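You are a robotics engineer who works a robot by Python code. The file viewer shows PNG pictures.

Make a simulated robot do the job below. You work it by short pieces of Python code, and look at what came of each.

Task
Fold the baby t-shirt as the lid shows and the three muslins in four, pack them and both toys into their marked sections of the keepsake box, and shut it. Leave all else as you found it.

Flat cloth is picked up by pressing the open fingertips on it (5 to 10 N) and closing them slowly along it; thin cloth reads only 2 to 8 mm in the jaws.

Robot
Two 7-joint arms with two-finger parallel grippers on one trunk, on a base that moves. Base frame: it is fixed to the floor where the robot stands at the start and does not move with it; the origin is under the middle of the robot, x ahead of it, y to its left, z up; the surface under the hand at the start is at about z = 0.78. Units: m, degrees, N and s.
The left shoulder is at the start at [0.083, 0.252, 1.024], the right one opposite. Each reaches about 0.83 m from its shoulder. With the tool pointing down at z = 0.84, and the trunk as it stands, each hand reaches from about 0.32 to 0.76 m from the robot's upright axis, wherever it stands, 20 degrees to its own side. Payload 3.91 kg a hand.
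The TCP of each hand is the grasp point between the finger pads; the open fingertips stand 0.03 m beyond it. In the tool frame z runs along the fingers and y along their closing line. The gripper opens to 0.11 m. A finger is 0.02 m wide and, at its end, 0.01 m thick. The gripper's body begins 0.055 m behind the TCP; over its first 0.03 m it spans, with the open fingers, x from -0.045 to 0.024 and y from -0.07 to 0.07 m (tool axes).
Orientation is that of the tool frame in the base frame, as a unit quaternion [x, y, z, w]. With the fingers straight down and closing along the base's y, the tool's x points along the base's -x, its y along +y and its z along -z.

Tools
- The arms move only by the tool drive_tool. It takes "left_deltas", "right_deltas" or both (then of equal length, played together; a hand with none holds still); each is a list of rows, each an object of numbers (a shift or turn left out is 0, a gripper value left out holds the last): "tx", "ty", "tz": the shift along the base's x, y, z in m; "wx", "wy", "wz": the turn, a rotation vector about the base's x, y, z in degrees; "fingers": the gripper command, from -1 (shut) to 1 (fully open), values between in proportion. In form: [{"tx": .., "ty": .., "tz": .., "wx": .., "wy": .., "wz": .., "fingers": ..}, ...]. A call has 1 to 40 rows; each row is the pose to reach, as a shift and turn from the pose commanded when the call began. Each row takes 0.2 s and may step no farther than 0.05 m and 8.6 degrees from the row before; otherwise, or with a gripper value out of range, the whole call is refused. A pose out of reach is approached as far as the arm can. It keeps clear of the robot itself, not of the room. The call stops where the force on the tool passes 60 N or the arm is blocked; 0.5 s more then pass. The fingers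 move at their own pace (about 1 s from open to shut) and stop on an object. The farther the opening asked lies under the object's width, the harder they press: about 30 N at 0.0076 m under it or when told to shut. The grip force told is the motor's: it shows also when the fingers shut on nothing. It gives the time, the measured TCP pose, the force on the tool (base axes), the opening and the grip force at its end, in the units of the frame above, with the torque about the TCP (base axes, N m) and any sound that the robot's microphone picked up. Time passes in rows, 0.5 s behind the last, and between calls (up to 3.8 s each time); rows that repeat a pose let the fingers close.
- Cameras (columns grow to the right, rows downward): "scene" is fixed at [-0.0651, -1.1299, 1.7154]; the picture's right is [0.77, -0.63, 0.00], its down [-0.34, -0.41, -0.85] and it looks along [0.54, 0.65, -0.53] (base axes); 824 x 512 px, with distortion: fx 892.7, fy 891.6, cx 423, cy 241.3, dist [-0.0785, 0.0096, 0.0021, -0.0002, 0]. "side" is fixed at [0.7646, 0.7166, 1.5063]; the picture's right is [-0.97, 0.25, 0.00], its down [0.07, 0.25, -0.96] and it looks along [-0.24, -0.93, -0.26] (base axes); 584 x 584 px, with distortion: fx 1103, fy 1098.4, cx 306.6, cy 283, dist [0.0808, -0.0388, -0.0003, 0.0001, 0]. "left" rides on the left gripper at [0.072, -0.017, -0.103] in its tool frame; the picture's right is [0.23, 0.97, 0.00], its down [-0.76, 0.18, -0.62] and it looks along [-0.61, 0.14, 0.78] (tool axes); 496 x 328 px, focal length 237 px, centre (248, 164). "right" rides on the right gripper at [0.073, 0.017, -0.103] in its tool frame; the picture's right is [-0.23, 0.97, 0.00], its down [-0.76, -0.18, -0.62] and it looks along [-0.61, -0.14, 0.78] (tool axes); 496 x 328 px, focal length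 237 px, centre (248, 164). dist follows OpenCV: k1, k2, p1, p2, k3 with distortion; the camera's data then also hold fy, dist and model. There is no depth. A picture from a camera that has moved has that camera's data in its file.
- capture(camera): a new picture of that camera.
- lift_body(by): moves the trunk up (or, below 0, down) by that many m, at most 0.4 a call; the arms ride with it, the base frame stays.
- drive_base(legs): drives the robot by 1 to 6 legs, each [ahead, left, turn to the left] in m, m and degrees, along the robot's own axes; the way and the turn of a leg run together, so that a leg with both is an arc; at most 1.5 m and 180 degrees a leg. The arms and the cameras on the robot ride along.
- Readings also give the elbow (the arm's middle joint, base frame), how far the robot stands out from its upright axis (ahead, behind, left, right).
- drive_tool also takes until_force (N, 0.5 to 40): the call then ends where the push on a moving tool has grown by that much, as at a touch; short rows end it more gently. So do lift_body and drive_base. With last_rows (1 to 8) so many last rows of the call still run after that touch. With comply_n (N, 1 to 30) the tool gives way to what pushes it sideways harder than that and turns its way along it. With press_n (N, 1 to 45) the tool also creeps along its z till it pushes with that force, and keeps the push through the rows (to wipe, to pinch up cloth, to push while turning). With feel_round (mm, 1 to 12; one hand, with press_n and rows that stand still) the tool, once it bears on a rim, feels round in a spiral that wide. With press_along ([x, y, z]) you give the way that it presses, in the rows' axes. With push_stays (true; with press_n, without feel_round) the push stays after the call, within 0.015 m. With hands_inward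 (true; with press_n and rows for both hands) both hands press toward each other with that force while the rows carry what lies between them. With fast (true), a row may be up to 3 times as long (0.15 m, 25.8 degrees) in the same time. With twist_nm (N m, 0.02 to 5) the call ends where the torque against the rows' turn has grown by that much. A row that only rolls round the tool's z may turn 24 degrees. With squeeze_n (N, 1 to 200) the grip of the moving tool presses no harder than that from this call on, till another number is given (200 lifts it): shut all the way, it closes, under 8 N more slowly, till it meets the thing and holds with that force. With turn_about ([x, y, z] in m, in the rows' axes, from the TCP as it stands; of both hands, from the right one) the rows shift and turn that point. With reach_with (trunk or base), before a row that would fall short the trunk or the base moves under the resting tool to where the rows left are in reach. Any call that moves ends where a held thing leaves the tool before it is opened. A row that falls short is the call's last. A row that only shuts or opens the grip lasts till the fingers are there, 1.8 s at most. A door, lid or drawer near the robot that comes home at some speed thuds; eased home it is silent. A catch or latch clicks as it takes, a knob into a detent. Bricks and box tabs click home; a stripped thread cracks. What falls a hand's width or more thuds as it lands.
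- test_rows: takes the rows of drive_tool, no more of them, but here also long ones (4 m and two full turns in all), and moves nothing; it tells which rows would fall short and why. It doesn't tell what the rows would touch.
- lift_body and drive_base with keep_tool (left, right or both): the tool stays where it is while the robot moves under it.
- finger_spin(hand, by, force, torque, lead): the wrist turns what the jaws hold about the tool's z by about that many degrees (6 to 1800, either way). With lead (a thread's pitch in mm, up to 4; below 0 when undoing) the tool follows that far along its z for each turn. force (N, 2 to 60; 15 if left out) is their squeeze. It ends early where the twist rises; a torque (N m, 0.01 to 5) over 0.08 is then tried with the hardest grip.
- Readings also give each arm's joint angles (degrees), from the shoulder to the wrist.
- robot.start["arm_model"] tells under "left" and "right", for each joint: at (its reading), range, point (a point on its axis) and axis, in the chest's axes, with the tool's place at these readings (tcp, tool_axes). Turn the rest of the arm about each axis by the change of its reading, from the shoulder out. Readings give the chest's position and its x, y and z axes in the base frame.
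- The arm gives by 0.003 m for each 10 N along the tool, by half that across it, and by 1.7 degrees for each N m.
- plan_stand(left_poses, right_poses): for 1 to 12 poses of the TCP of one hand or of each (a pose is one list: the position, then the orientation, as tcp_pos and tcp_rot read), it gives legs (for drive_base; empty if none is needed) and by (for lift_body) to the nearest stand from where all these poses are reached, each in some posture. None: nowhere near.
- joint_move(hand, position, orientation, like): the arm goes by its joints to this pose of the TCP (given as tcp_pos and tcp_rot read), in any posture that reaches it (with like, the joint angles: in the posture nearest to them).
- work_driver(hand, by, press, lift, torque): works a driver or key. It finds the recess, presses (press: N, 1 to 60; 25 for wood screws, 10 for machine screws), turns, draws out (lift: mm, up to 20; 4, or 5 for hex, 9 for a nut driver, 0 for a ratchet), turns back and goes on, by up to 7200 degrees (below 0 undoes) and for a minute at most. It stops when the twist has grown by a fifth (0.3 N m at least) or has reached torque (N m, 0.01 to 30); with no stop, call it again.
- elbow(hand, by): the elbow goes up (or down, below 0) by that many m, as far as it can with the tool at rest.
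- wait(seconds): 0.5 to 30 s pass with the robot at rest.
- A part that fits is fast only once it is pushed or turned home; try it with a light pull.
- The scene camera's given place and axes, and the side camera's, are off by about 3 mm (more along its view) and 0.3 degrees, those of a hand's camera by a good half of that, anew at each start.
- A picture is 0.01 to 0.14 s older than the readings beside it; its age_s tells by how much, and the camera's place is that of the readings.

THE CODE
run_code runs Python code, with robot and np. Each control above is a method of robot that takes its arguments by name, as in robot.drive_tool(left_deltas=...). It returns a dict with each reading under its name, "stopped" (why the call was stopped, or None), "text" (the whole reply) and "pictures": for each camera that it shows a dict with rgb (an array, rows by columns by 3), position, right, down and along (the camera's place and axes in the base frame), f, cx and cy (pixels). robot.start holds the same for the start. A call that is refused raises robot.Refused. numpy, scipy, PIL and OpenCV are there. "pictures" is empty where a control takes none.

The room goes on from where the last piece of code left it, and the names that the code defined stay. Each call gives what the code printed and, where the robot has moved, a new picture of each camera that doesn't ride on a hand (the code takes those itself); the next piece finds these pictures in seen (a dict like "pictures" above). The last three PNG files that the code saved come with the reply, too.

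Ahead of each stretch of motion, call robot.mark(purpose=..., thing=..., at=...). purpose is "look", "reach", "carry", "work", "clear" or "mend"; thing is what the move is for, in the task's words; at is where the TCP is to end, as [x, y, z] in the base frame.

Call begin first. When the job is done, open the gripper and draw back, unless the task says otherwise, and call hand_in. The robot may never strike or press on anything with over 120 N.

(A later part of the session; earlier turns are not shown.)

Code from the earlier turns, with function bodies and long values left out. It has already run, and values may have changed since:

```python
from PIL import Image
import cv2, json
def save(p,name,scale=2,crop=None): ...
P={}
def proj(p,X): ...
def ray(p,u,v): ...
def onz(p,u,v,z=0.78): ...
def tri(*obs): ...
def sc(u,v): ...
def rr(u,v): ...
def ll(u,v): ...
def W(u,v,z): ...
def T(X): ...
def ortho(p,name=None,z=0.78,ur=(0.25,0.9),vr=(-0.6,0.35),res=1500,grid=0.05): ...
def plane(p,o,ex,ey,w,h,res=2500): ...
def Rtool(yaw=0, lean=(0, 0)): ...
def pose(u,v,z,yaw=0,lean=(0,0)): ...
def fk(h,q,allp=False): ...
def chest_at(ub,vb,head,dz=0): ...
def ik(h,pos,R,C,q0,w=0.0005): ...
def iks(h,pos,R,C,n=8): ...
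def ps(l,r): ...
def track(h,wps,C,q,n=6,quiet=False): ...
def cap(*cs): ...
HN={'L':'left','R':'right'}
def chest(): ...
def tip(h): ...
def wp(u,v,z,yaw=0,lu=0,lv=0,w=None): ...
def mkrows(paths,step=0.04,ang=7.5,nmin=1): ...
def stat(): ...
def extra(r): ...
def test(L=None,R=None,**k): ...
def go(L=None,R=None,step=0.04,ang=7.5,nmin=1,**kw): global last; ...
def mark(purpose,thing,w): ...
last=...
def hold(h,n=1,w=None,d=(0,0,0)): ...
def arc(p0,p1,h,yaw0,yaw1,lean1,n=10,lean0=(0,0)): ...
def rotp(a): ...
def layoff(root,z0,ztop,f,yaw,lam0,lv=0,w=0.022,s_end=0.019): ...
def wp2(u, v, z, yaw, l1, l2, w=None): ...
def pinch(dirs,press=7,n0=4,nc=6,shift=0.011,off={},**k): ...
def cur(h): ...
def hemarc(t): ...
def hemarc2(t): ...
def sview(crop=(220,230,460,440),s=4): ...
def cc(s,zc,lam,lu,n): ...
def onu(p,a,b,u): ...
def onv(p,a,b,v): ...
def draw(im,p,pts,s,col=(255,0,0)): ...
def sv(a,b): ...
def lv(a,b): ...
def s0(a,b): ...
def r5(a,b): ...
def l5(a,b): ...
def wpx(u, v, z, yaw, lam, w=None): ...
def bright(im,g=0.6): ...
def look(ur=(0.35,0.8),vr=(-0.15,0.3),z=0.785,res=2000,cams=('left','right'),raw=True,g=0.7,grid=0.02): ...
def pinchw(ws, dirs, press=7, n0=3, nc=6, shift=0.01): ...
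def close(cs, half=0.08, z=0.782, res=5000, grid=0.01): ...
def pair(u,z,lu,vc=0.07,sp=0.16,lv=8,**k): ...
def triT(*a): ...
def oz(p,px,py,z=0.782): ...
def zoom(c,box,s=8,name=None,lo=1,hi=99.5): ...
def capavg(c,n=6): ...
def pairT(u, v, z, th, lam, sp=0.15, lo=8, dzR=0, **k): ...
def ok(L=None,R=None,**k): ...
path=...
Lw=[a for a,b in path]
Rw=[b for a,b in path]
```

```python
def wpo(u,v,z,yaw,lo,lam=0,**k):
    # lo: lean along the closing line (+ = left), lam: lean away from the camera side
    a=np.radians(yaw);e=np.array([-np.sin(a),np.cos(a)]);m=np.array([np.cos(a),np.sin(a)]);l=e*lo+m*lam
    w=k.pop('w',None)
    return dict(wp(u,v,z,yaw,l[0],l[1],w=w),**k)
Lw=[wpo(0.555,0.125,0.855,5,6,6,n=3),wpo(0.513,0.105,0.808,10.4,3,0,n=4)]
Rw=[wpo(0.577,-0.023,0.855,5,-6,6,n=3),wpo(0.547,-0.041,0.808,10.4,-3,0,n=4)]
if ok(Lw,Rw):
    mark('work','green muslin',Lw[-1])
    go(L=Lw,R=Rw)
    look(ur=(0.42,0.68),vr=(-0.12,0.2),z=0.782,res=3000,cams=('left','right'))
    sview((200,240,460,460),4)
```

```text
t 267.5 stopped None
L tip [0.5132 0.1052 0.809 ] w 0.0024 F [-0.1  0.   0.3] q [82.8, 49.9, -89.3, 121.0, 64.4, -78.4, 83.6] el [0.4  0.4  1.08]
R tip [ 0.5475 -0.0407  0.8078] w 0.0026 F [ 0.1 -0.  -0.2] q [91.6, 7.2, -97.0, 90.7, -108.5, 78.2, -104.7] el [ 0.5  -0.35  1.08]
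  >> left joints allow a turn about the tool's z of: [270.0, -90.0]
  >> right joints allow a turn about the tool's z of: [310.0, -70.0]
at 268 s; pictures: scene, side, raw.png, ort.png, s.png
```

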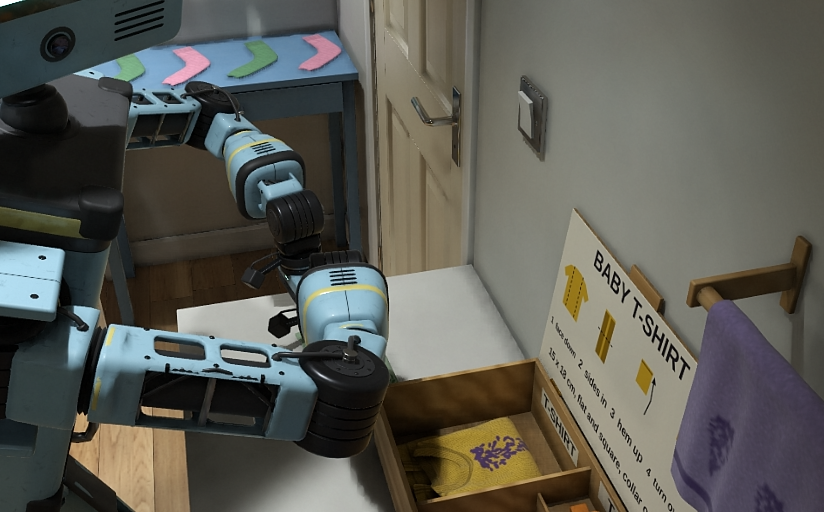

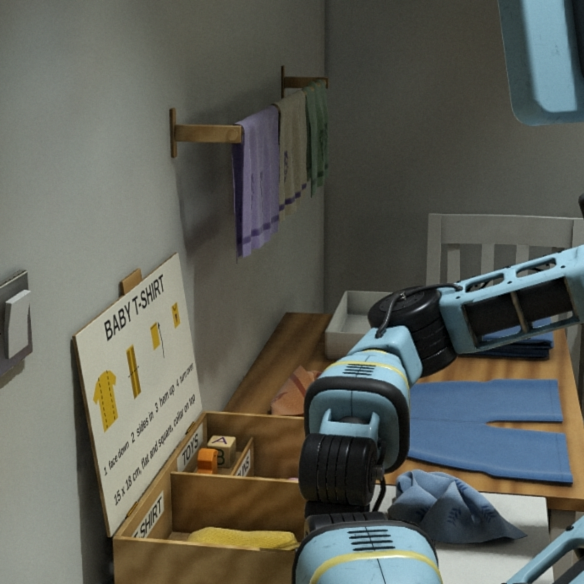

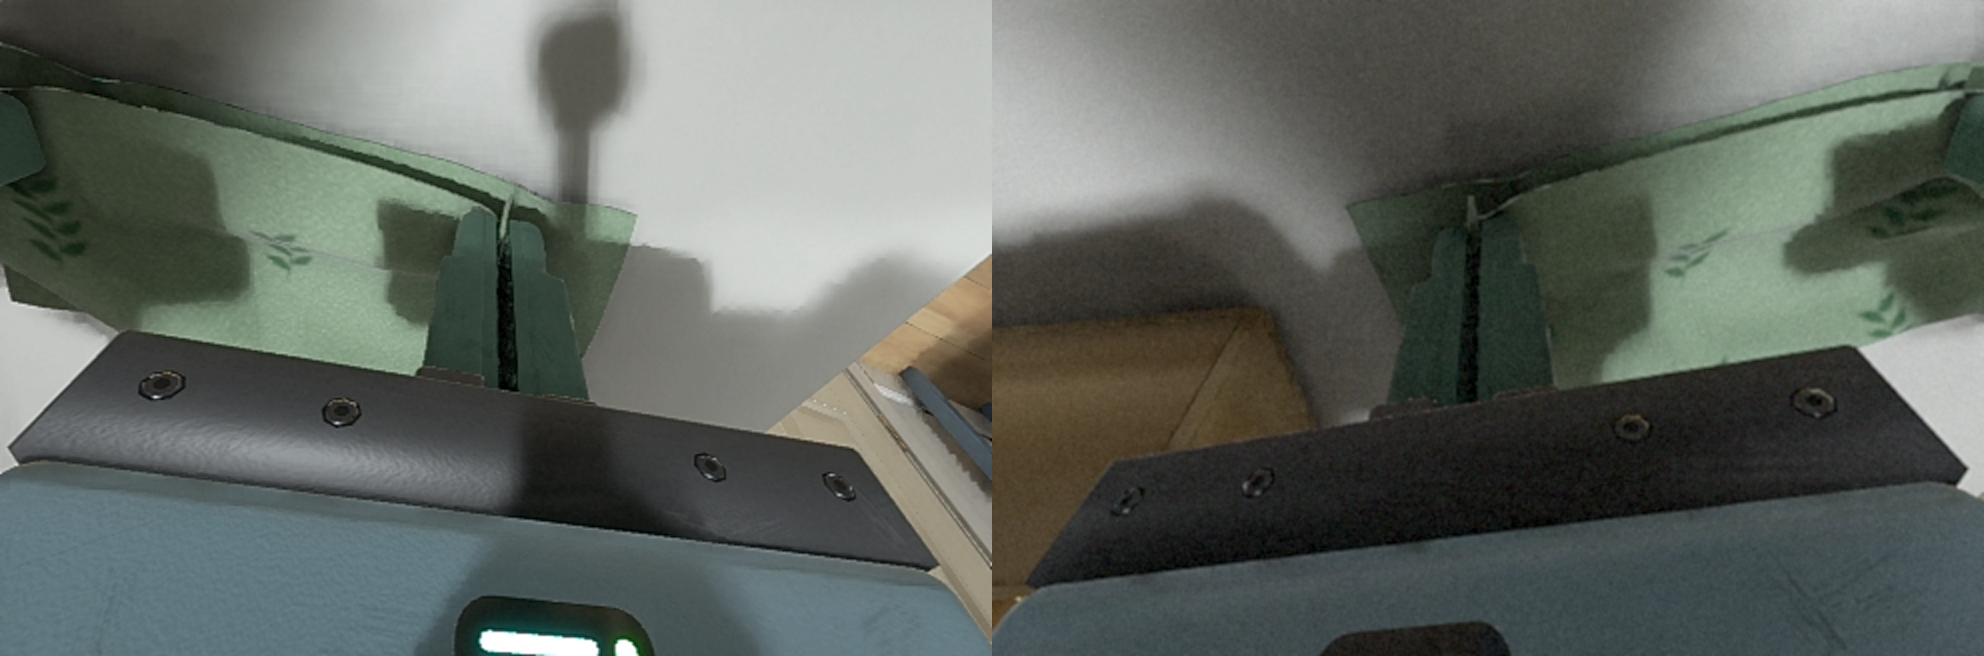

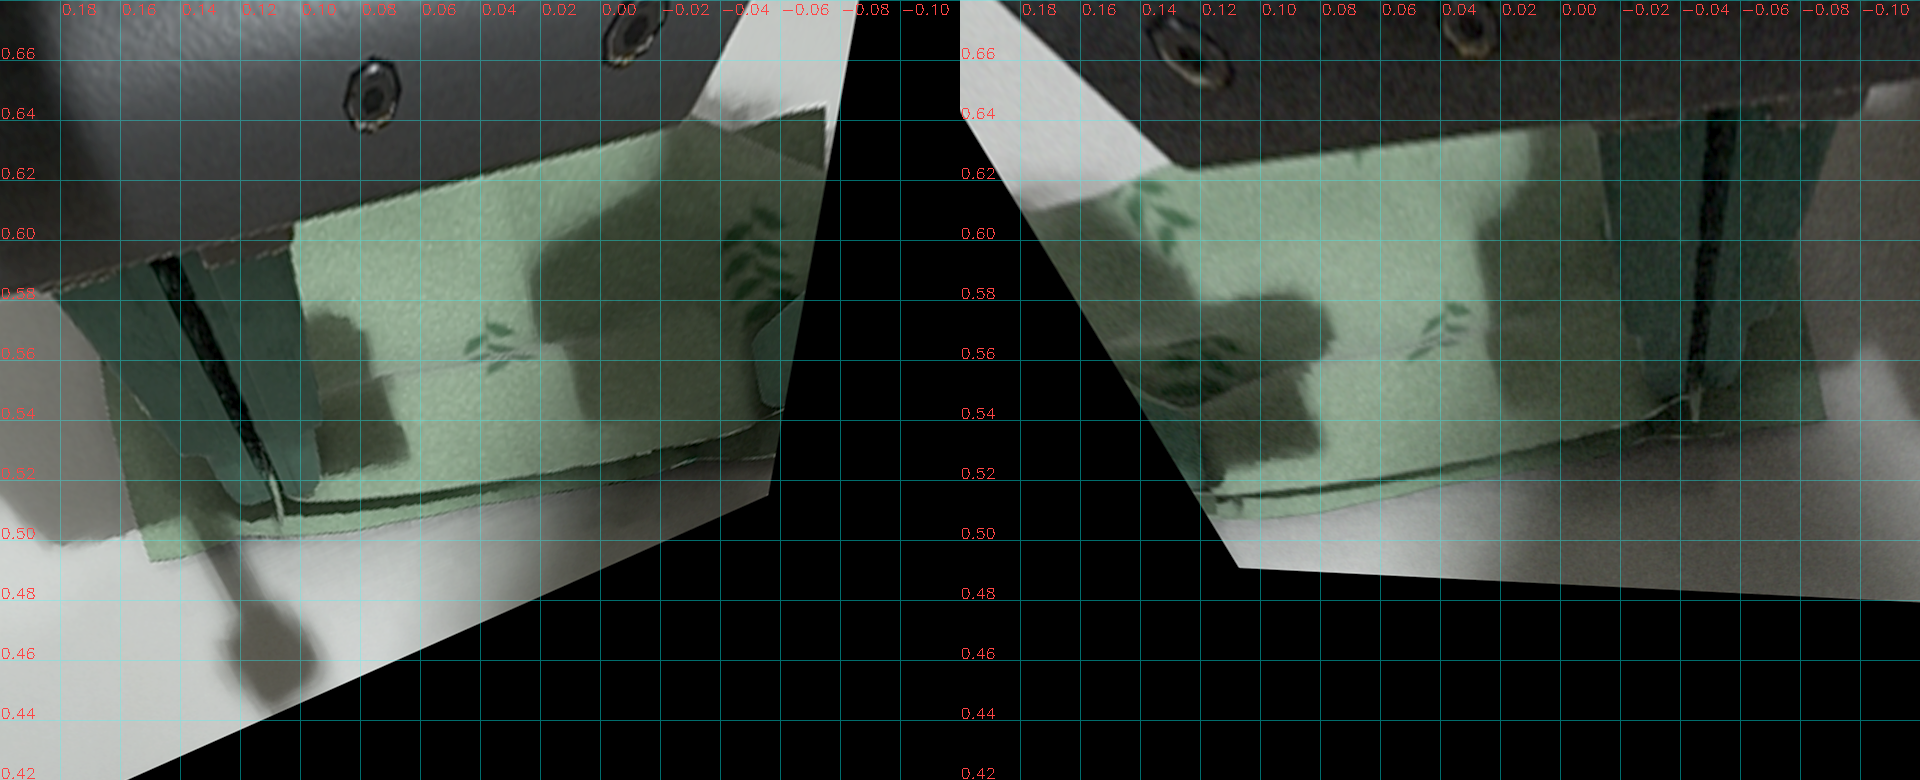

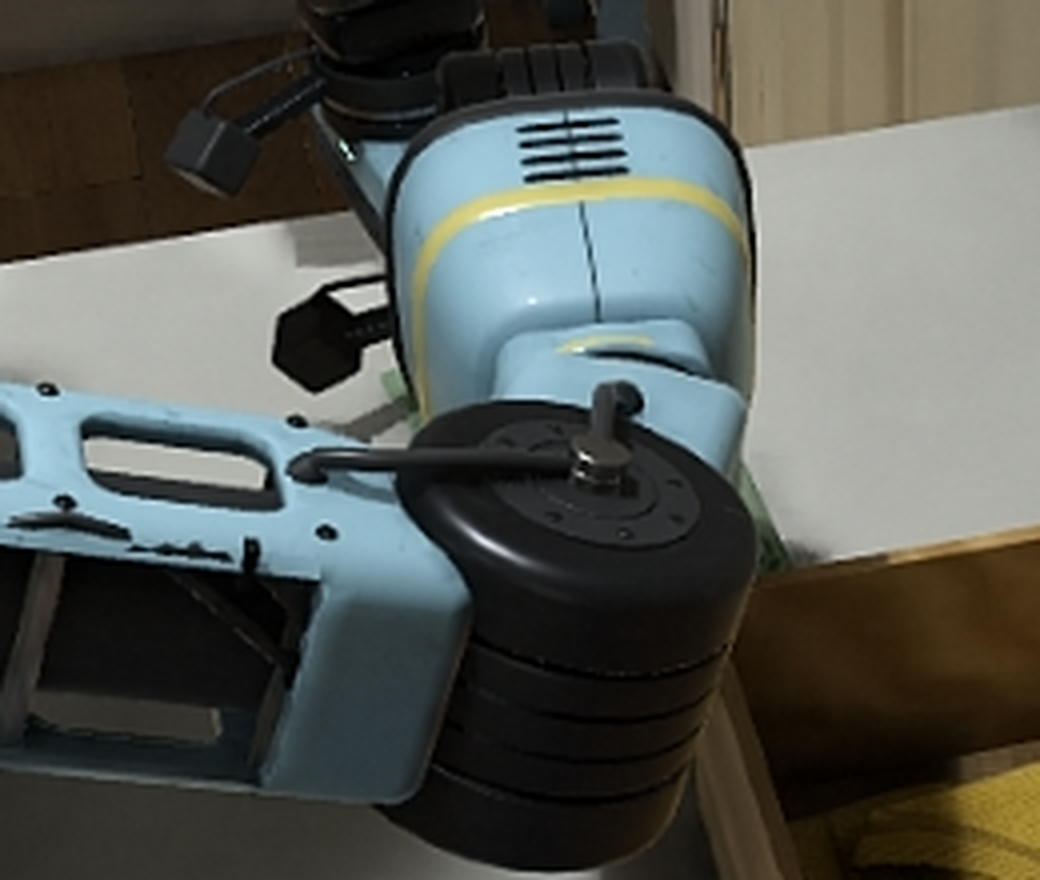

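```python
r=P['right'];pR,RR=cur('R')
def totool(px,py,zt=-0.055):
    o,d=ray(r,px,py) if isinstance(ray(r,px,py),tuple) else (np.array(r['position']),ray(r,px,py))
    o=RR.inv().apply(o-pR);d=RR.inv().apply(d);return np.round(o+d*(zt-o[2])/d[2],4)
print(totool(61,231),totool(433,173),totool(18,291,-0.063),totool(487,235,-0.063))
print('box corner bottom',oz(r,(1268-992)/2,309/2,0.78), 'far',oz(r,(1312-992)/2,428/2,0.78))
print('scene rim corner now',oz(P['scene'],373,387,0.885))
```

```text
[ 0.0224 -0.0582 -0.055 ] [ 0.0221  0.0549 -0.055 ] [ 0.0028 -0.087  -0.063 ] [ 0.0027  0.0686 -0.063 ]
box corner bottom [ 0.5821 -0.1305  0.78  ] far [ 0.6557 -0.133   0.78  ]
scene rim corner now [ 0.582  -0.1281  0.885 ]
at 268 s; pictures: none, as the robot has not moved
```

```python
e=np.array([-0.18,0.984]);pl=np.array([0.5128,0.1045]);pr=np.array([0.5465,-0.0415])
go(L=[wpo(*pl,0.7845,10.4,0,n=3)],R=[wpo(*pr,0.785,10.4,0,n=3)])
ws=(0.014,0.022,0.03,0.038,0.046,0.046)
Lw=[wpo(*pl,0.7845,10.4,0,n=1)]+[wpo(*(pl+e*(w/2-0.002)),0.7845,10.4,0,w=w,n=1) for w in ws]
Rw=[wpo(*pr,0.785,10.4,0,n=1)]+[wpo(*(pr-e*(w/2-0.002)),0.785,10.4,0,w=w,n=1) for w in (0.014,0.021,0.028,0.035,0.042,0.042)]
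go(L=Lw,R=Rw,press_n=2.5,press_along=[0,0,-1])
capavg('left',3);capavg('right',3)
Image.fromarray(np.hstack([zoom('left',(150,70,330,210),5),zoom('right',(160,70,340,210),5)])).save('raw.png')
Image.fromarray(bright(np.hstack([ortho(P['left'],z=0.784,ur=(0.47,0.61),vr=(0.05,0.19),res=5000,grid=0.01)[:698,:698],ortho(P['right'],z=0.784,ur=(0.50,0.64),vr=(-0.12,0.02),res=5000,grid=0.01)[:698,:698]]))).save('ort.png')
```

```text
t 268.7 stopped None
L tip [0.5129 0.1047 0.7842] w 0.0024 F [0.4 0.1 0.7] q [81.2, 46.6, -91.2, 117.6, 61.5, -80.0, 84.4] el [0.4  0.39 1.07]
R tip [ 0.5466 -0.0414  0.7852] w 0.0026 F [ 0.2 -0.2  0.3] q [90.3, 4.6, -99.3, 86.9, -109.8, 78.8, -104.5] el [ 0.5  -0.34  1.07]
  >> left joints allow a turn about the tool's z of: [270.0, -120.0]
  >> right joints allow a turn about the tool's z of: [310.0, -70.0]
t 270.2 stopped None
L tip [0.5092 0.1243 0.7838] w 0.0462 F [ 0.5 -1.3  2.6] q [80.7, 50.1, -91.0, 118.8, 61.5, -78.7, 82.3] el [0.39 0.4  1.08]
R tip [ 0.5496 -0.06    0.7839] w 0.0425 F [-0.1  1.3  2.1] q [90.6, 7.7, -99.5, 89.3, -110.0, 78.1, -105.6] el [ 0.5  -0.35  1.08]
  >> left joints allow a turn about the tool's z of: [270.0, -120.0]
  >> right joints allow a turn about the tool's z of: [310.0, -70.0]
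at 270 s; pictures: scene, side, raw.png, ort.png
```

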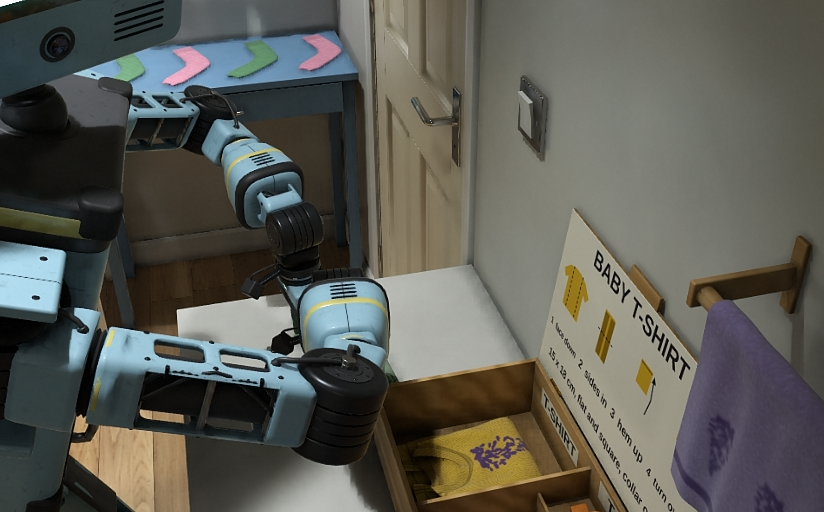

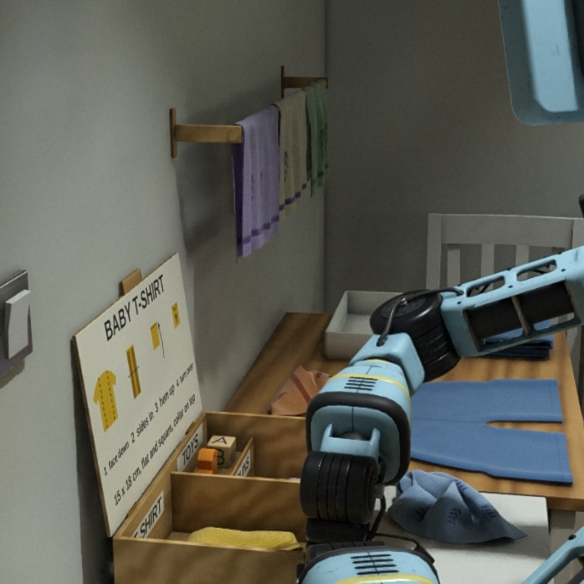

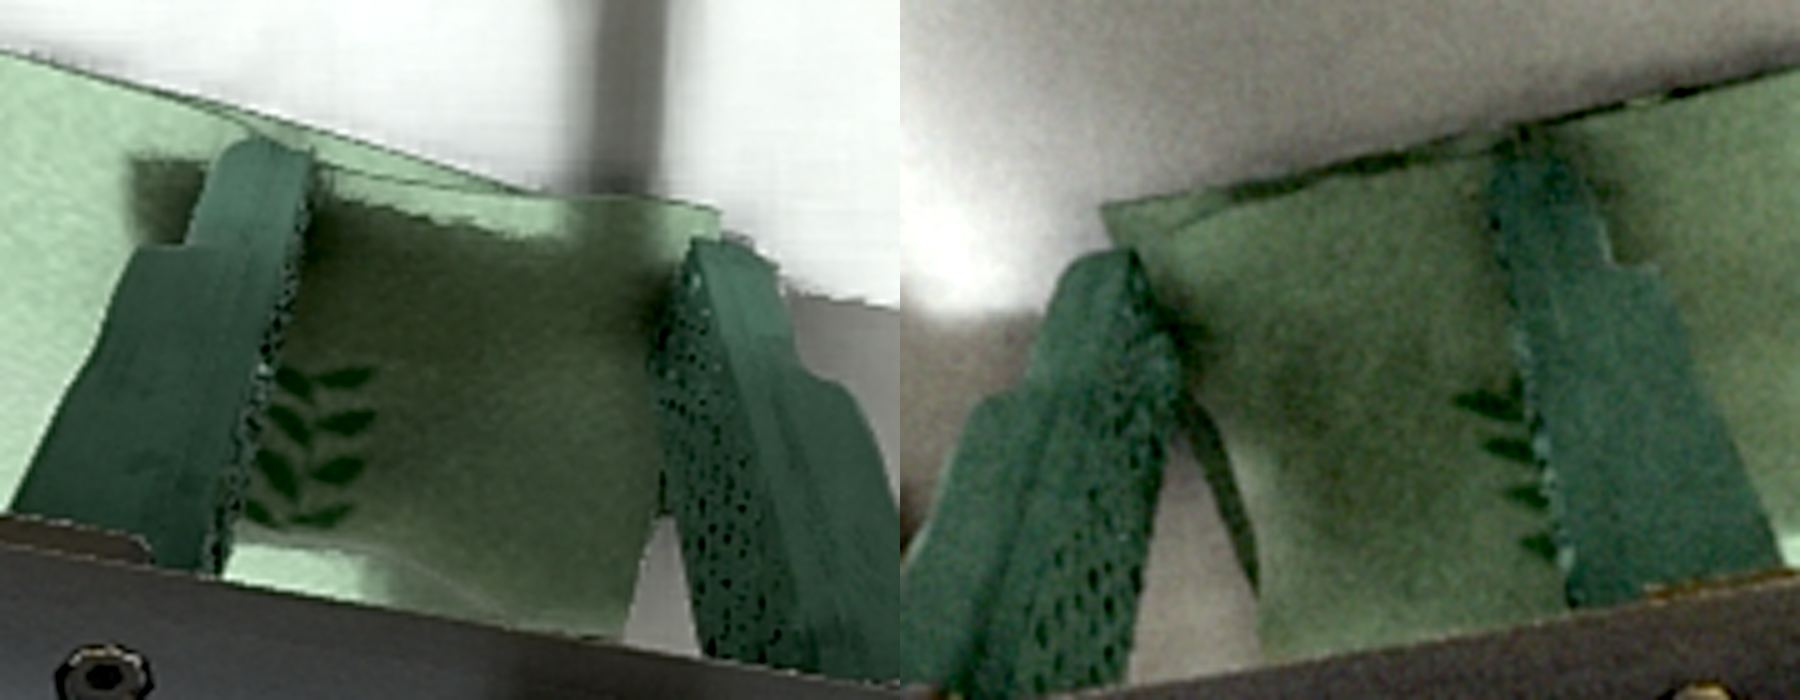

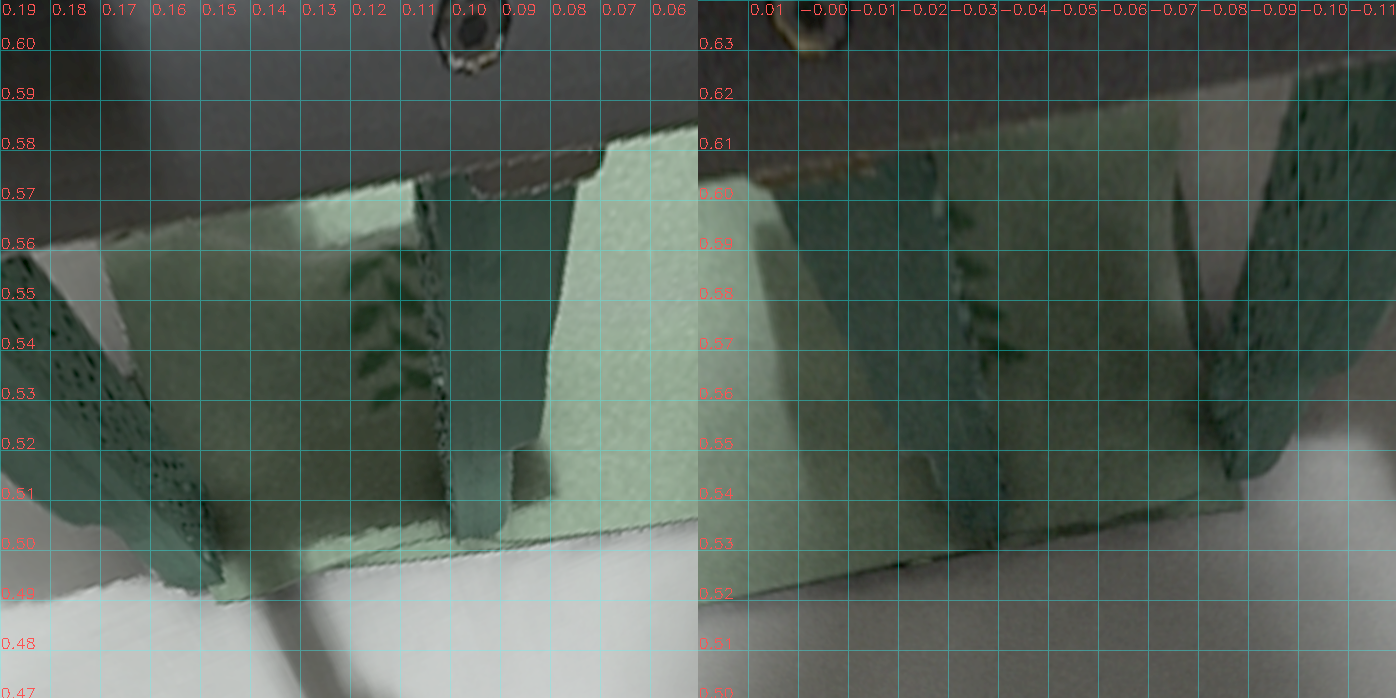

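```python
Lw=[wpo(0.509,0.125,0.81,10.4,0,n=2),wpo(0.50,0.215,0.87,0,0,n=4)]
Rw=[wpo(0.550,-0.060,0.81,10.4,0,n=2),wpo(0.572,0.032,0.845,10,0,w=0.056,n=4)]
if ok(Lw,Rw):
    mark('reach','green muslin',wpo(0.5756,0.039,0.784,10,0))
    go(L=Lw,R=Rw)
    look(ur=(0.46,0.70),vr=(-0.12,0.2),z=0.785,res=3000,cams=('left','right'))
    sview((200,240,460,460),4)
```

```text
t 271.9 stopped None
L tip [0.4999 0.216  0.8694] w 0.0462 F [ 0.3 -0.3 -0.3] q [87.4, 68.7, -84.7, 127.6, 73.9, -82.6, 59.9] el [0.32 0.46 1.14]
R tip [0.5715 0.0319 0.8443] w 0.0565 F [ 0.3 -0.3  0.1] q [95.2, -8.0, -94.4, 71.9, -103.2, 83.4, -109.2] el [ 0.5  -0.26  1.11]
  >> left joints allow a turn about the tool's z of: [230.0, -110.0]
  >> right joints allow a turn about the tool's z of: [300.0, -60.0]
at 272 s; pictures: scene, side, raw.png, ort.png, s.png
```

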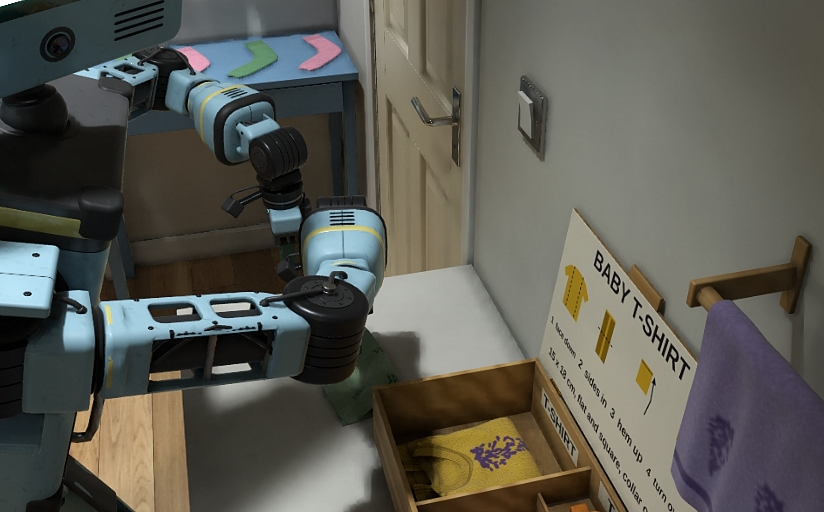

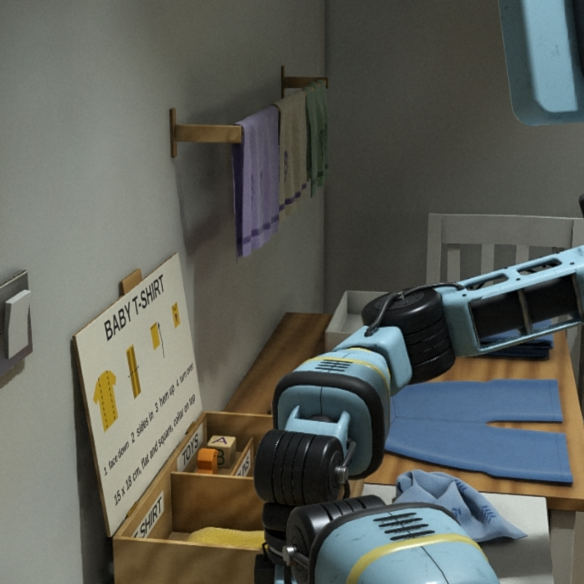

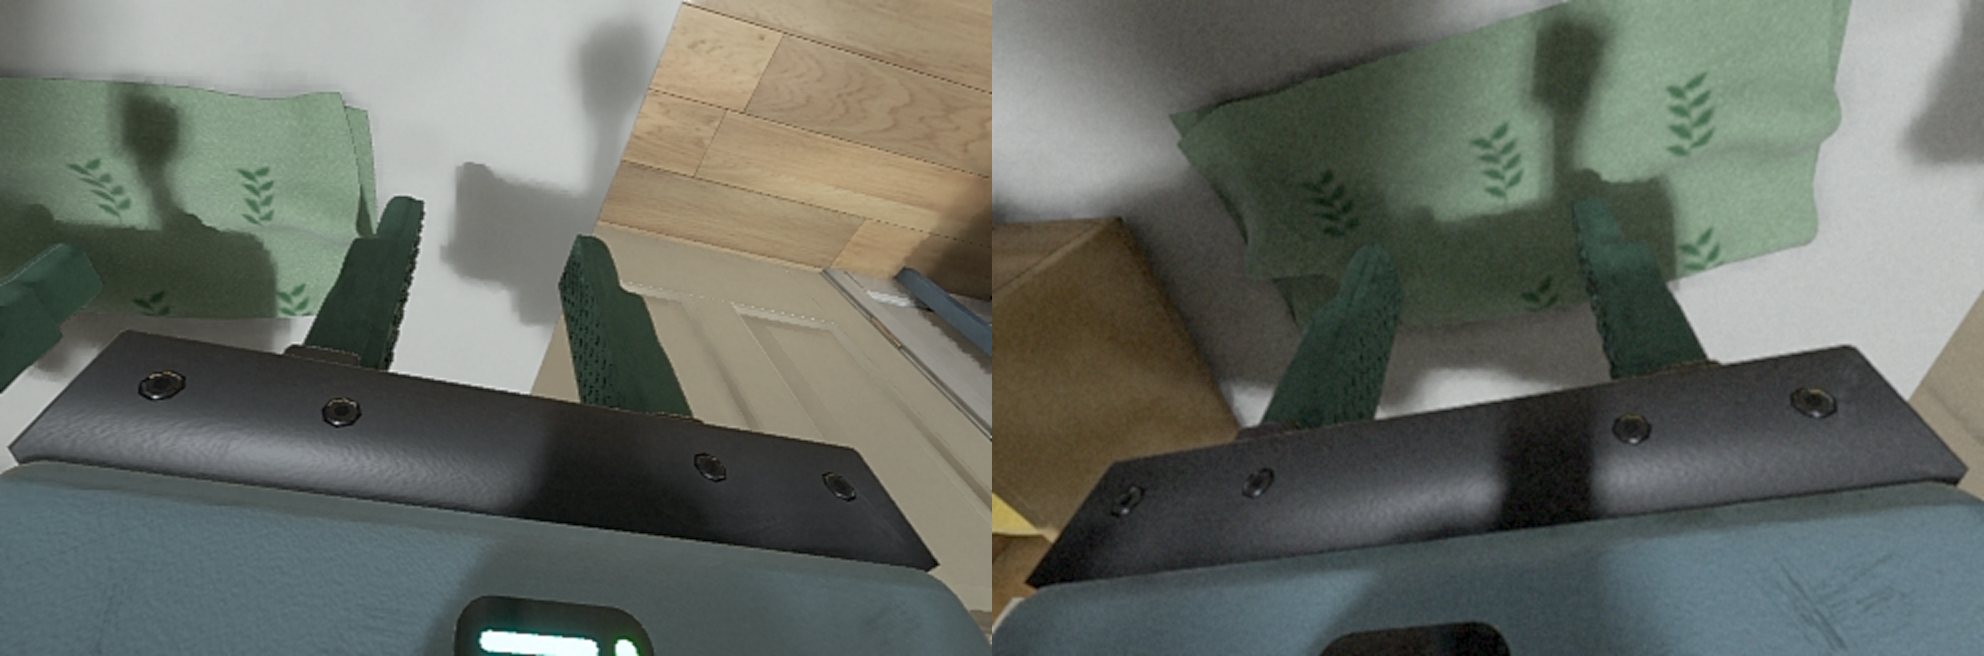

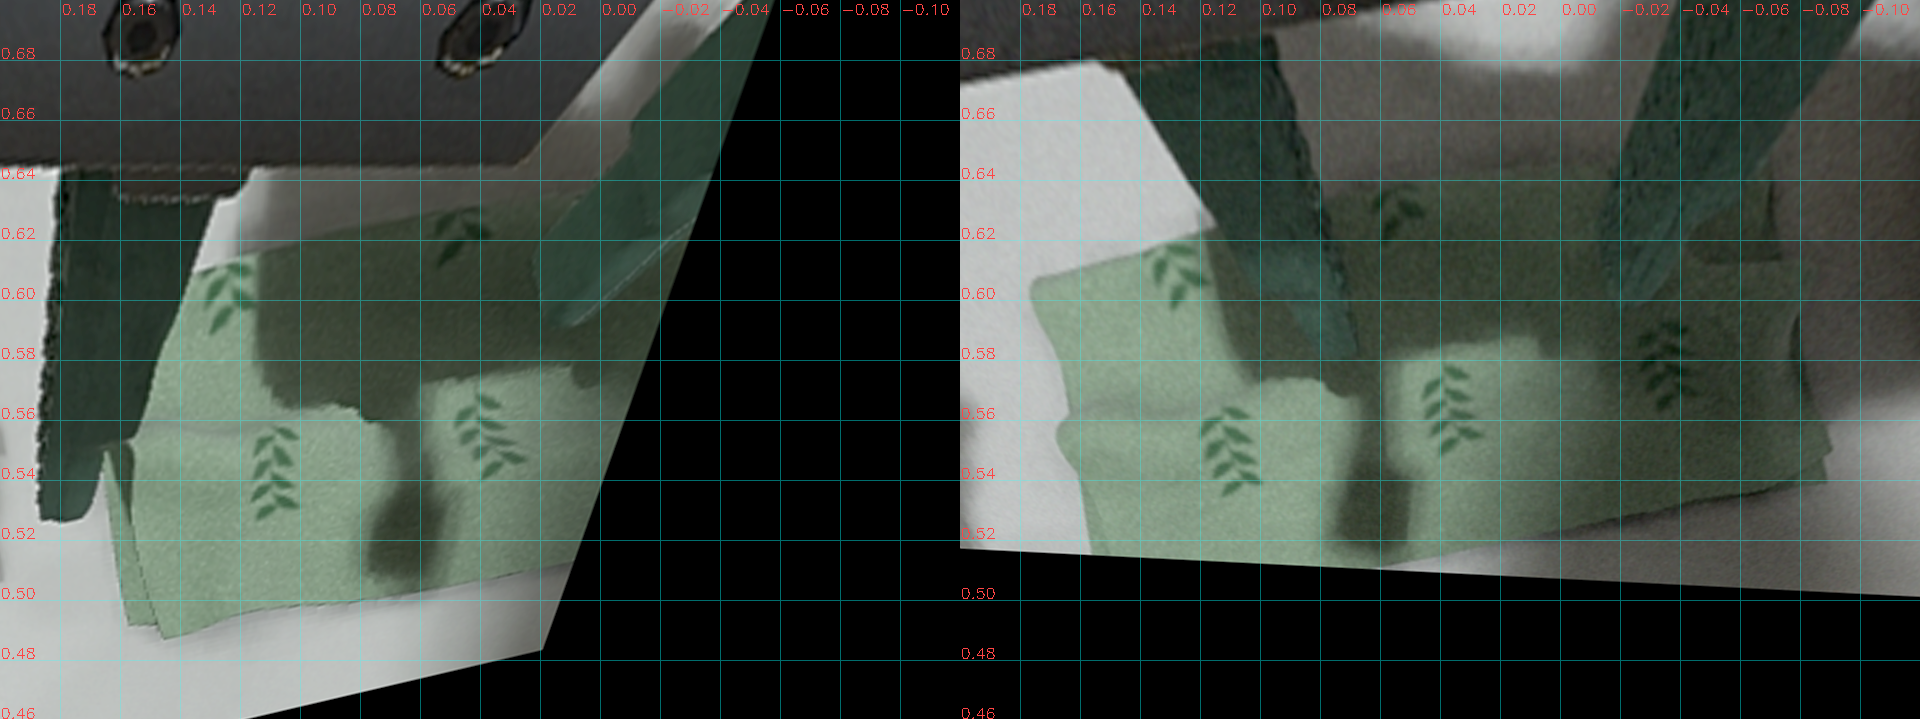

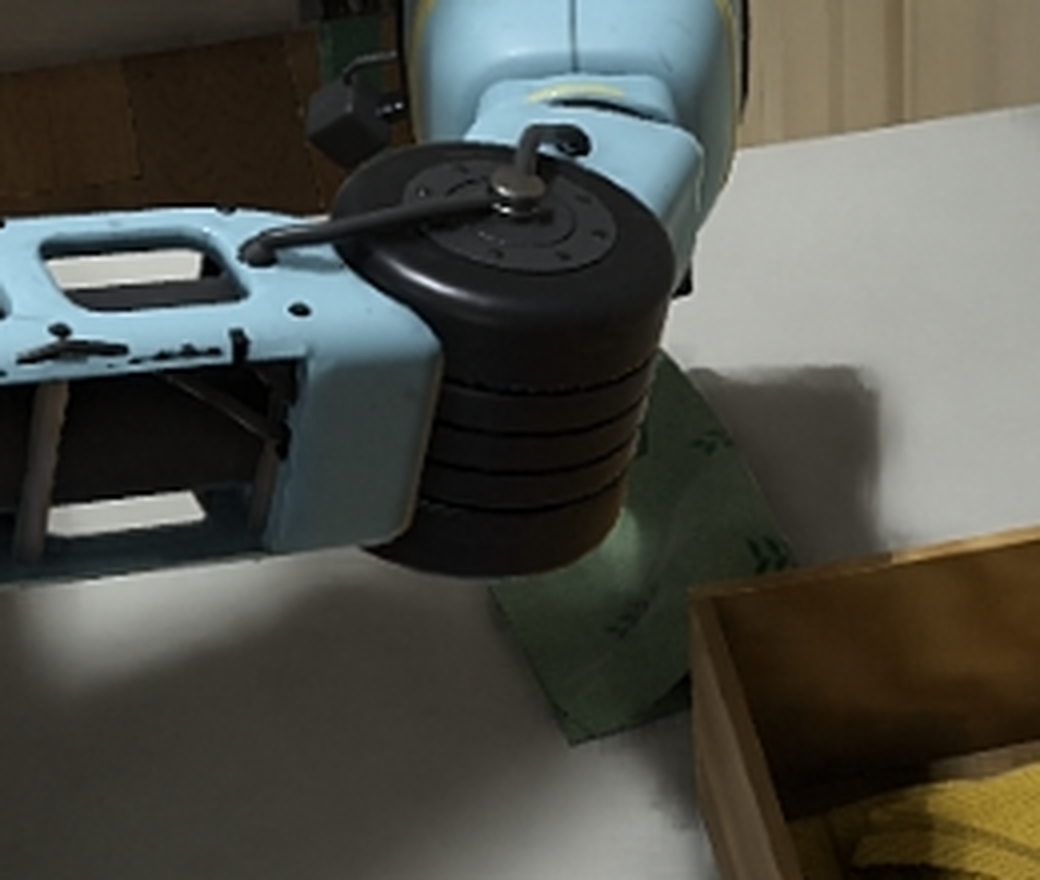

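```python
w2=wp(0.576,0.042,0.7845,11,w=0.056)
go(R=[dict(wp(0.576,0.041,0.80,11,w=0.056),n=2),dict(w2,n=2)])
pinchw({'R':w2},{'R':None},press=8,n0=3,nc=8)
capavg('right',1);a=cv2.resize(P['right']['rgb'],(992,656),interpolation=cv2.INTER_CUBIC)
if last['right_gripper_width' if 'right_gripper_width' in last else [k for k in last if k.startswith('right') and ('width' in k or 'open' in k)][0]]>0.004:
    Rw=[dict(wp(0.576,0.042,0.84,10),n=3),dict(wp(0.576,0.036,0.915,6),n=3)]
    mark('carry','green muslin',Rw[-1])
    go(R=Rw)
cap('right','left')
Image.fromarray(bright(np.hstack([a,cv2.resize(P['right']['rgb'],(992,656),interpolation=cv2.INTER_CUBIC)]))).save('raw.png')
save(P['left'],'l.png',2)
capavg('scene',2);zoom('scene',(280,270,430,420),6,'s.png')
```

```text
t 273.1 stopped None
L tip [0.5002 0.2155 0.8694] w 0.0462 F [ 0.2 -0.   0. ] q [87.4, 68.5, -84.8, 127.5, 73.9, -82.7, 60.0] el [0.33 0.46 1.14]
R tip [0.5764 0.0422 0.7846] w 0.0565 F [0.  0.2 0.4] q [90.0, -11.9, -98.3, 62.3, -106.4, 77.6, -113.4] el [ 0.48 -0.24  1.08]
  >> right joints allow a turn about the tool's z of: [300.0, -60.0]
t 277.5 stopped None
L tip [0.4997 0.2153 0.8695] w 0.0462 F [ 0.2 -0.   0. ] q [87.4, 68.5, -84.8, 127.5, 73.9, -82.7, 60.0] el [0.33 0.46 1.14]
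R tip [0.5765 0.0416 0.7804] w 0.0035 F [-0.6 -2.2  8.3] q [89.9, -11.7, -98.3, 62.3, -106.3, 77.2, -113.9] el [ 0.48 -0.24  1.08]
  >> left_mean force: [0.1, -0.15, -0.08]
  >> right_mean force: [-0.57, -1.18, 7.95]
  >> right joints allow a turn about the tool's z of: [300.0, -60.0]
at 278 s; pictures: scene, side, raw.png, l.png, s.png
```

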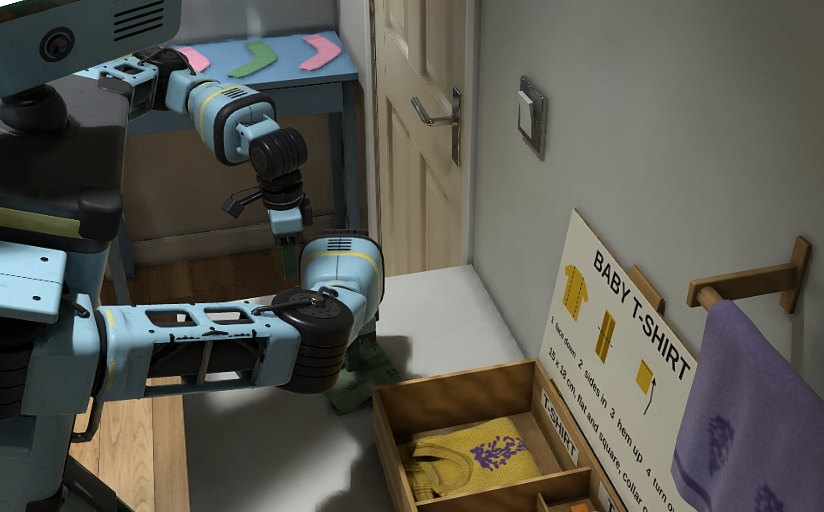

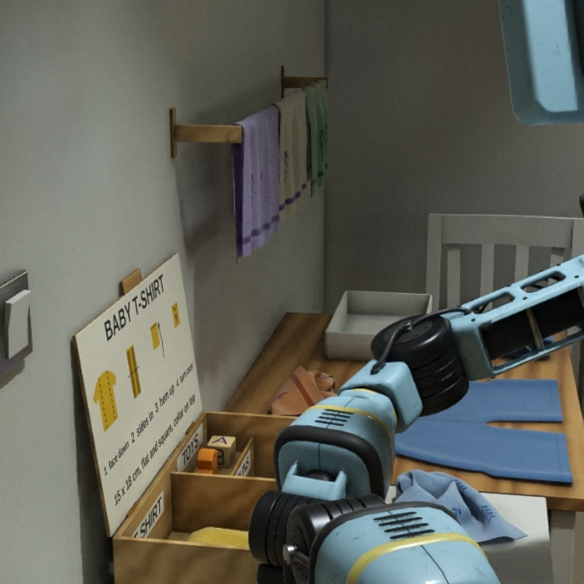

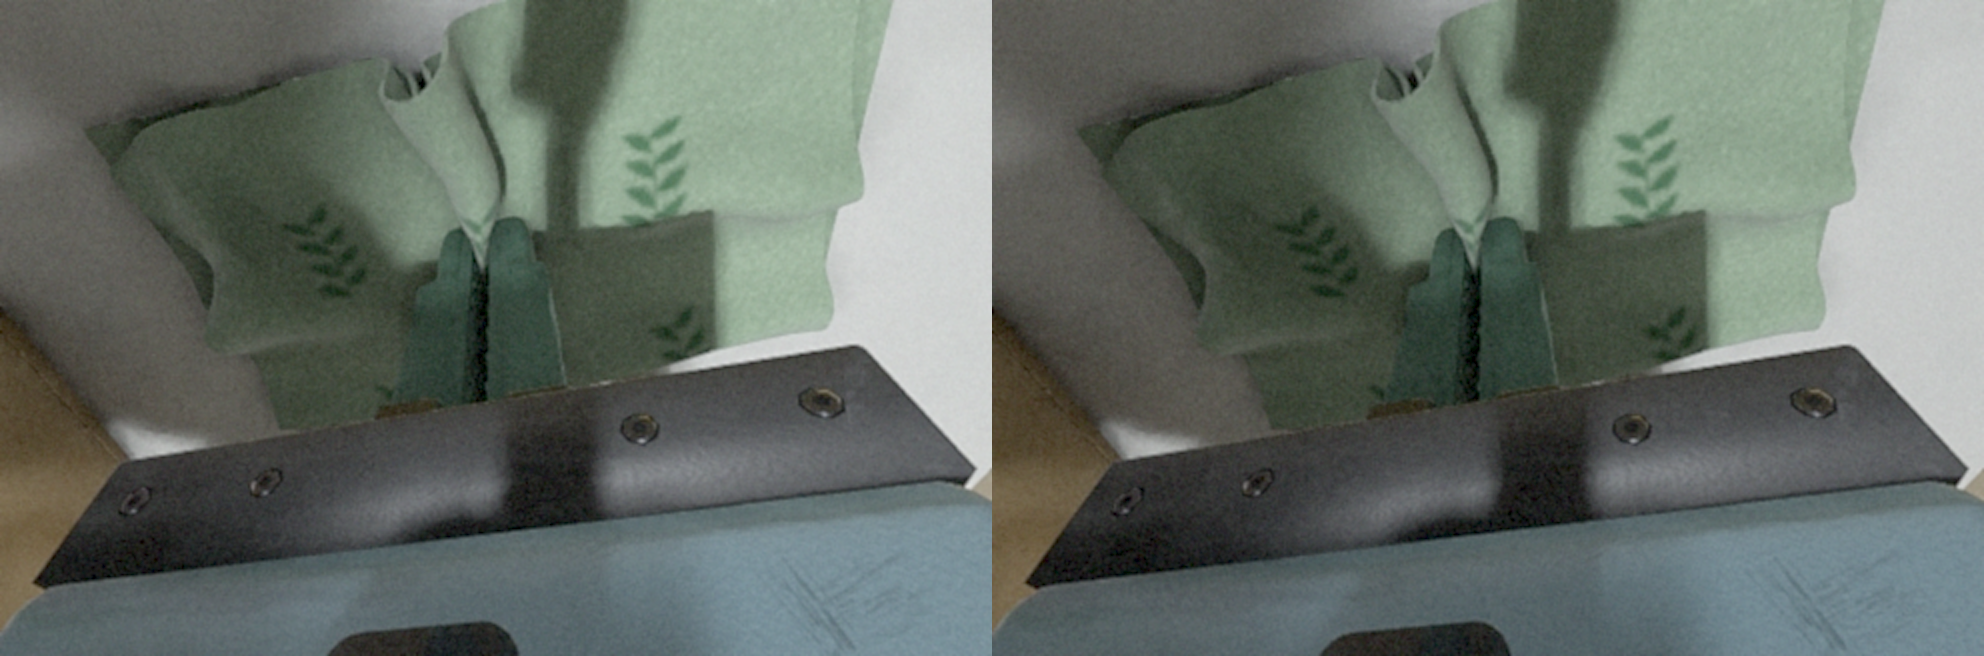

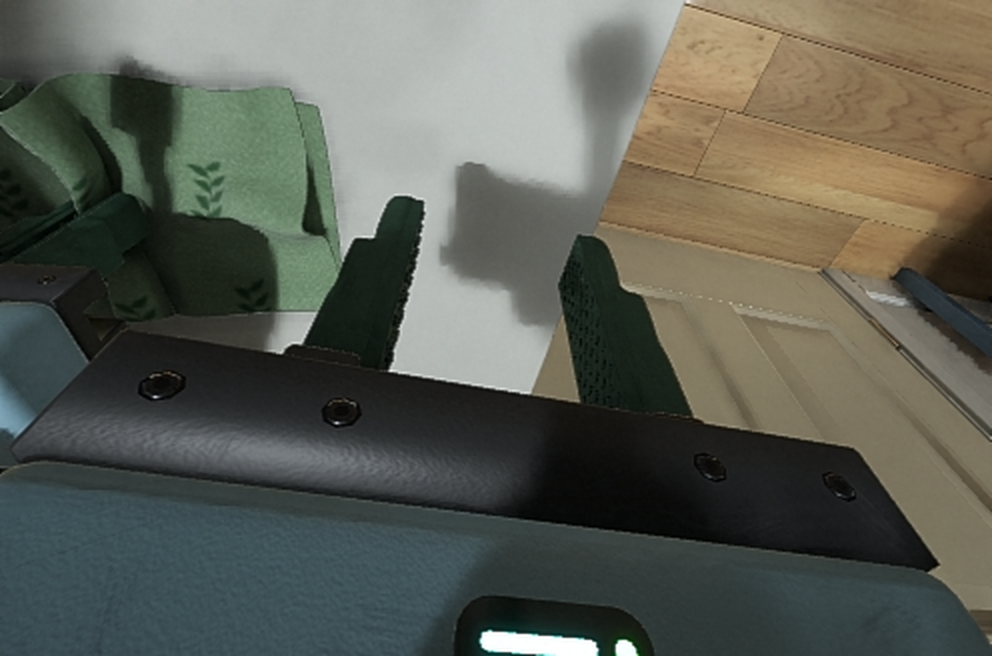

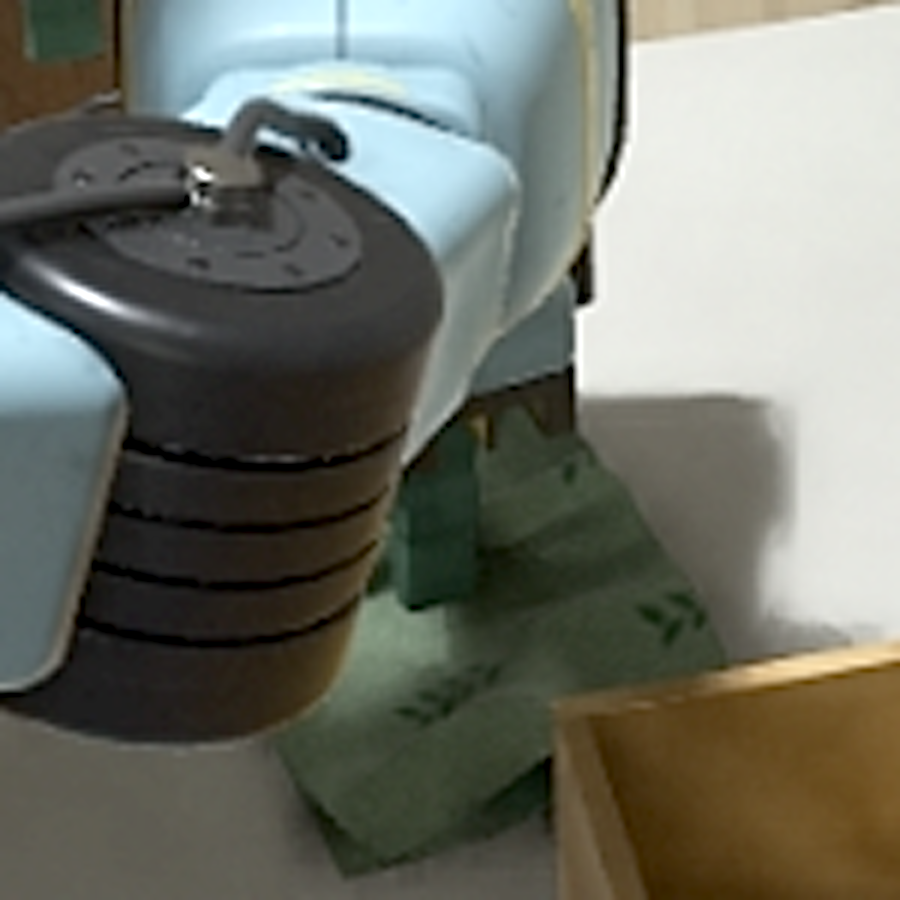

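```python
Rw=[dict(wp(0.576,0.042,0.84,10),n=3),dict(wp(0.576,0.034,0.92,7),n=3),wp(0.585,-0.04,1.0,4),wp(0.62,-0.18,1.035,0),wp(0.655,-0.36,1.035,0),wp(0.665,-0.45,1.02,0)]
if ok(R=Rw,step=0.035):
    mark('carry','green muslin',wp(0.665,-0.405,0.828,0,0,22))
    go(R=Rw,step=0.035)
    cap('right','side');save(P['right'],'r.png',2);zoom('side',(170,300,370,500),4,'s.png')
```

```text
t 282.8 stopped None
L tip [0.5002 0.2155 0.8693] w 0.0462 F [ 0.2 -0.  -0.3] q [87.4, 68.5, -84.8, 127.5, 73.9, -82.7, 60.0] el [0.33 0.46 1.14]
R tip [ 0.6645 -0.4506  1.0202] w 0.0033 F [ 0.4 -0.1  0.1] q [106.9, 54.9, -77.2, 89.5, -92.0, 100.2, -146.0] el [ 0.4  -0.59  1.19]
  >> right joints allow a turn about the tool's z of: [310.0, -20.0]
at 283 s; pictures: scene, side, r.png, s.png
```

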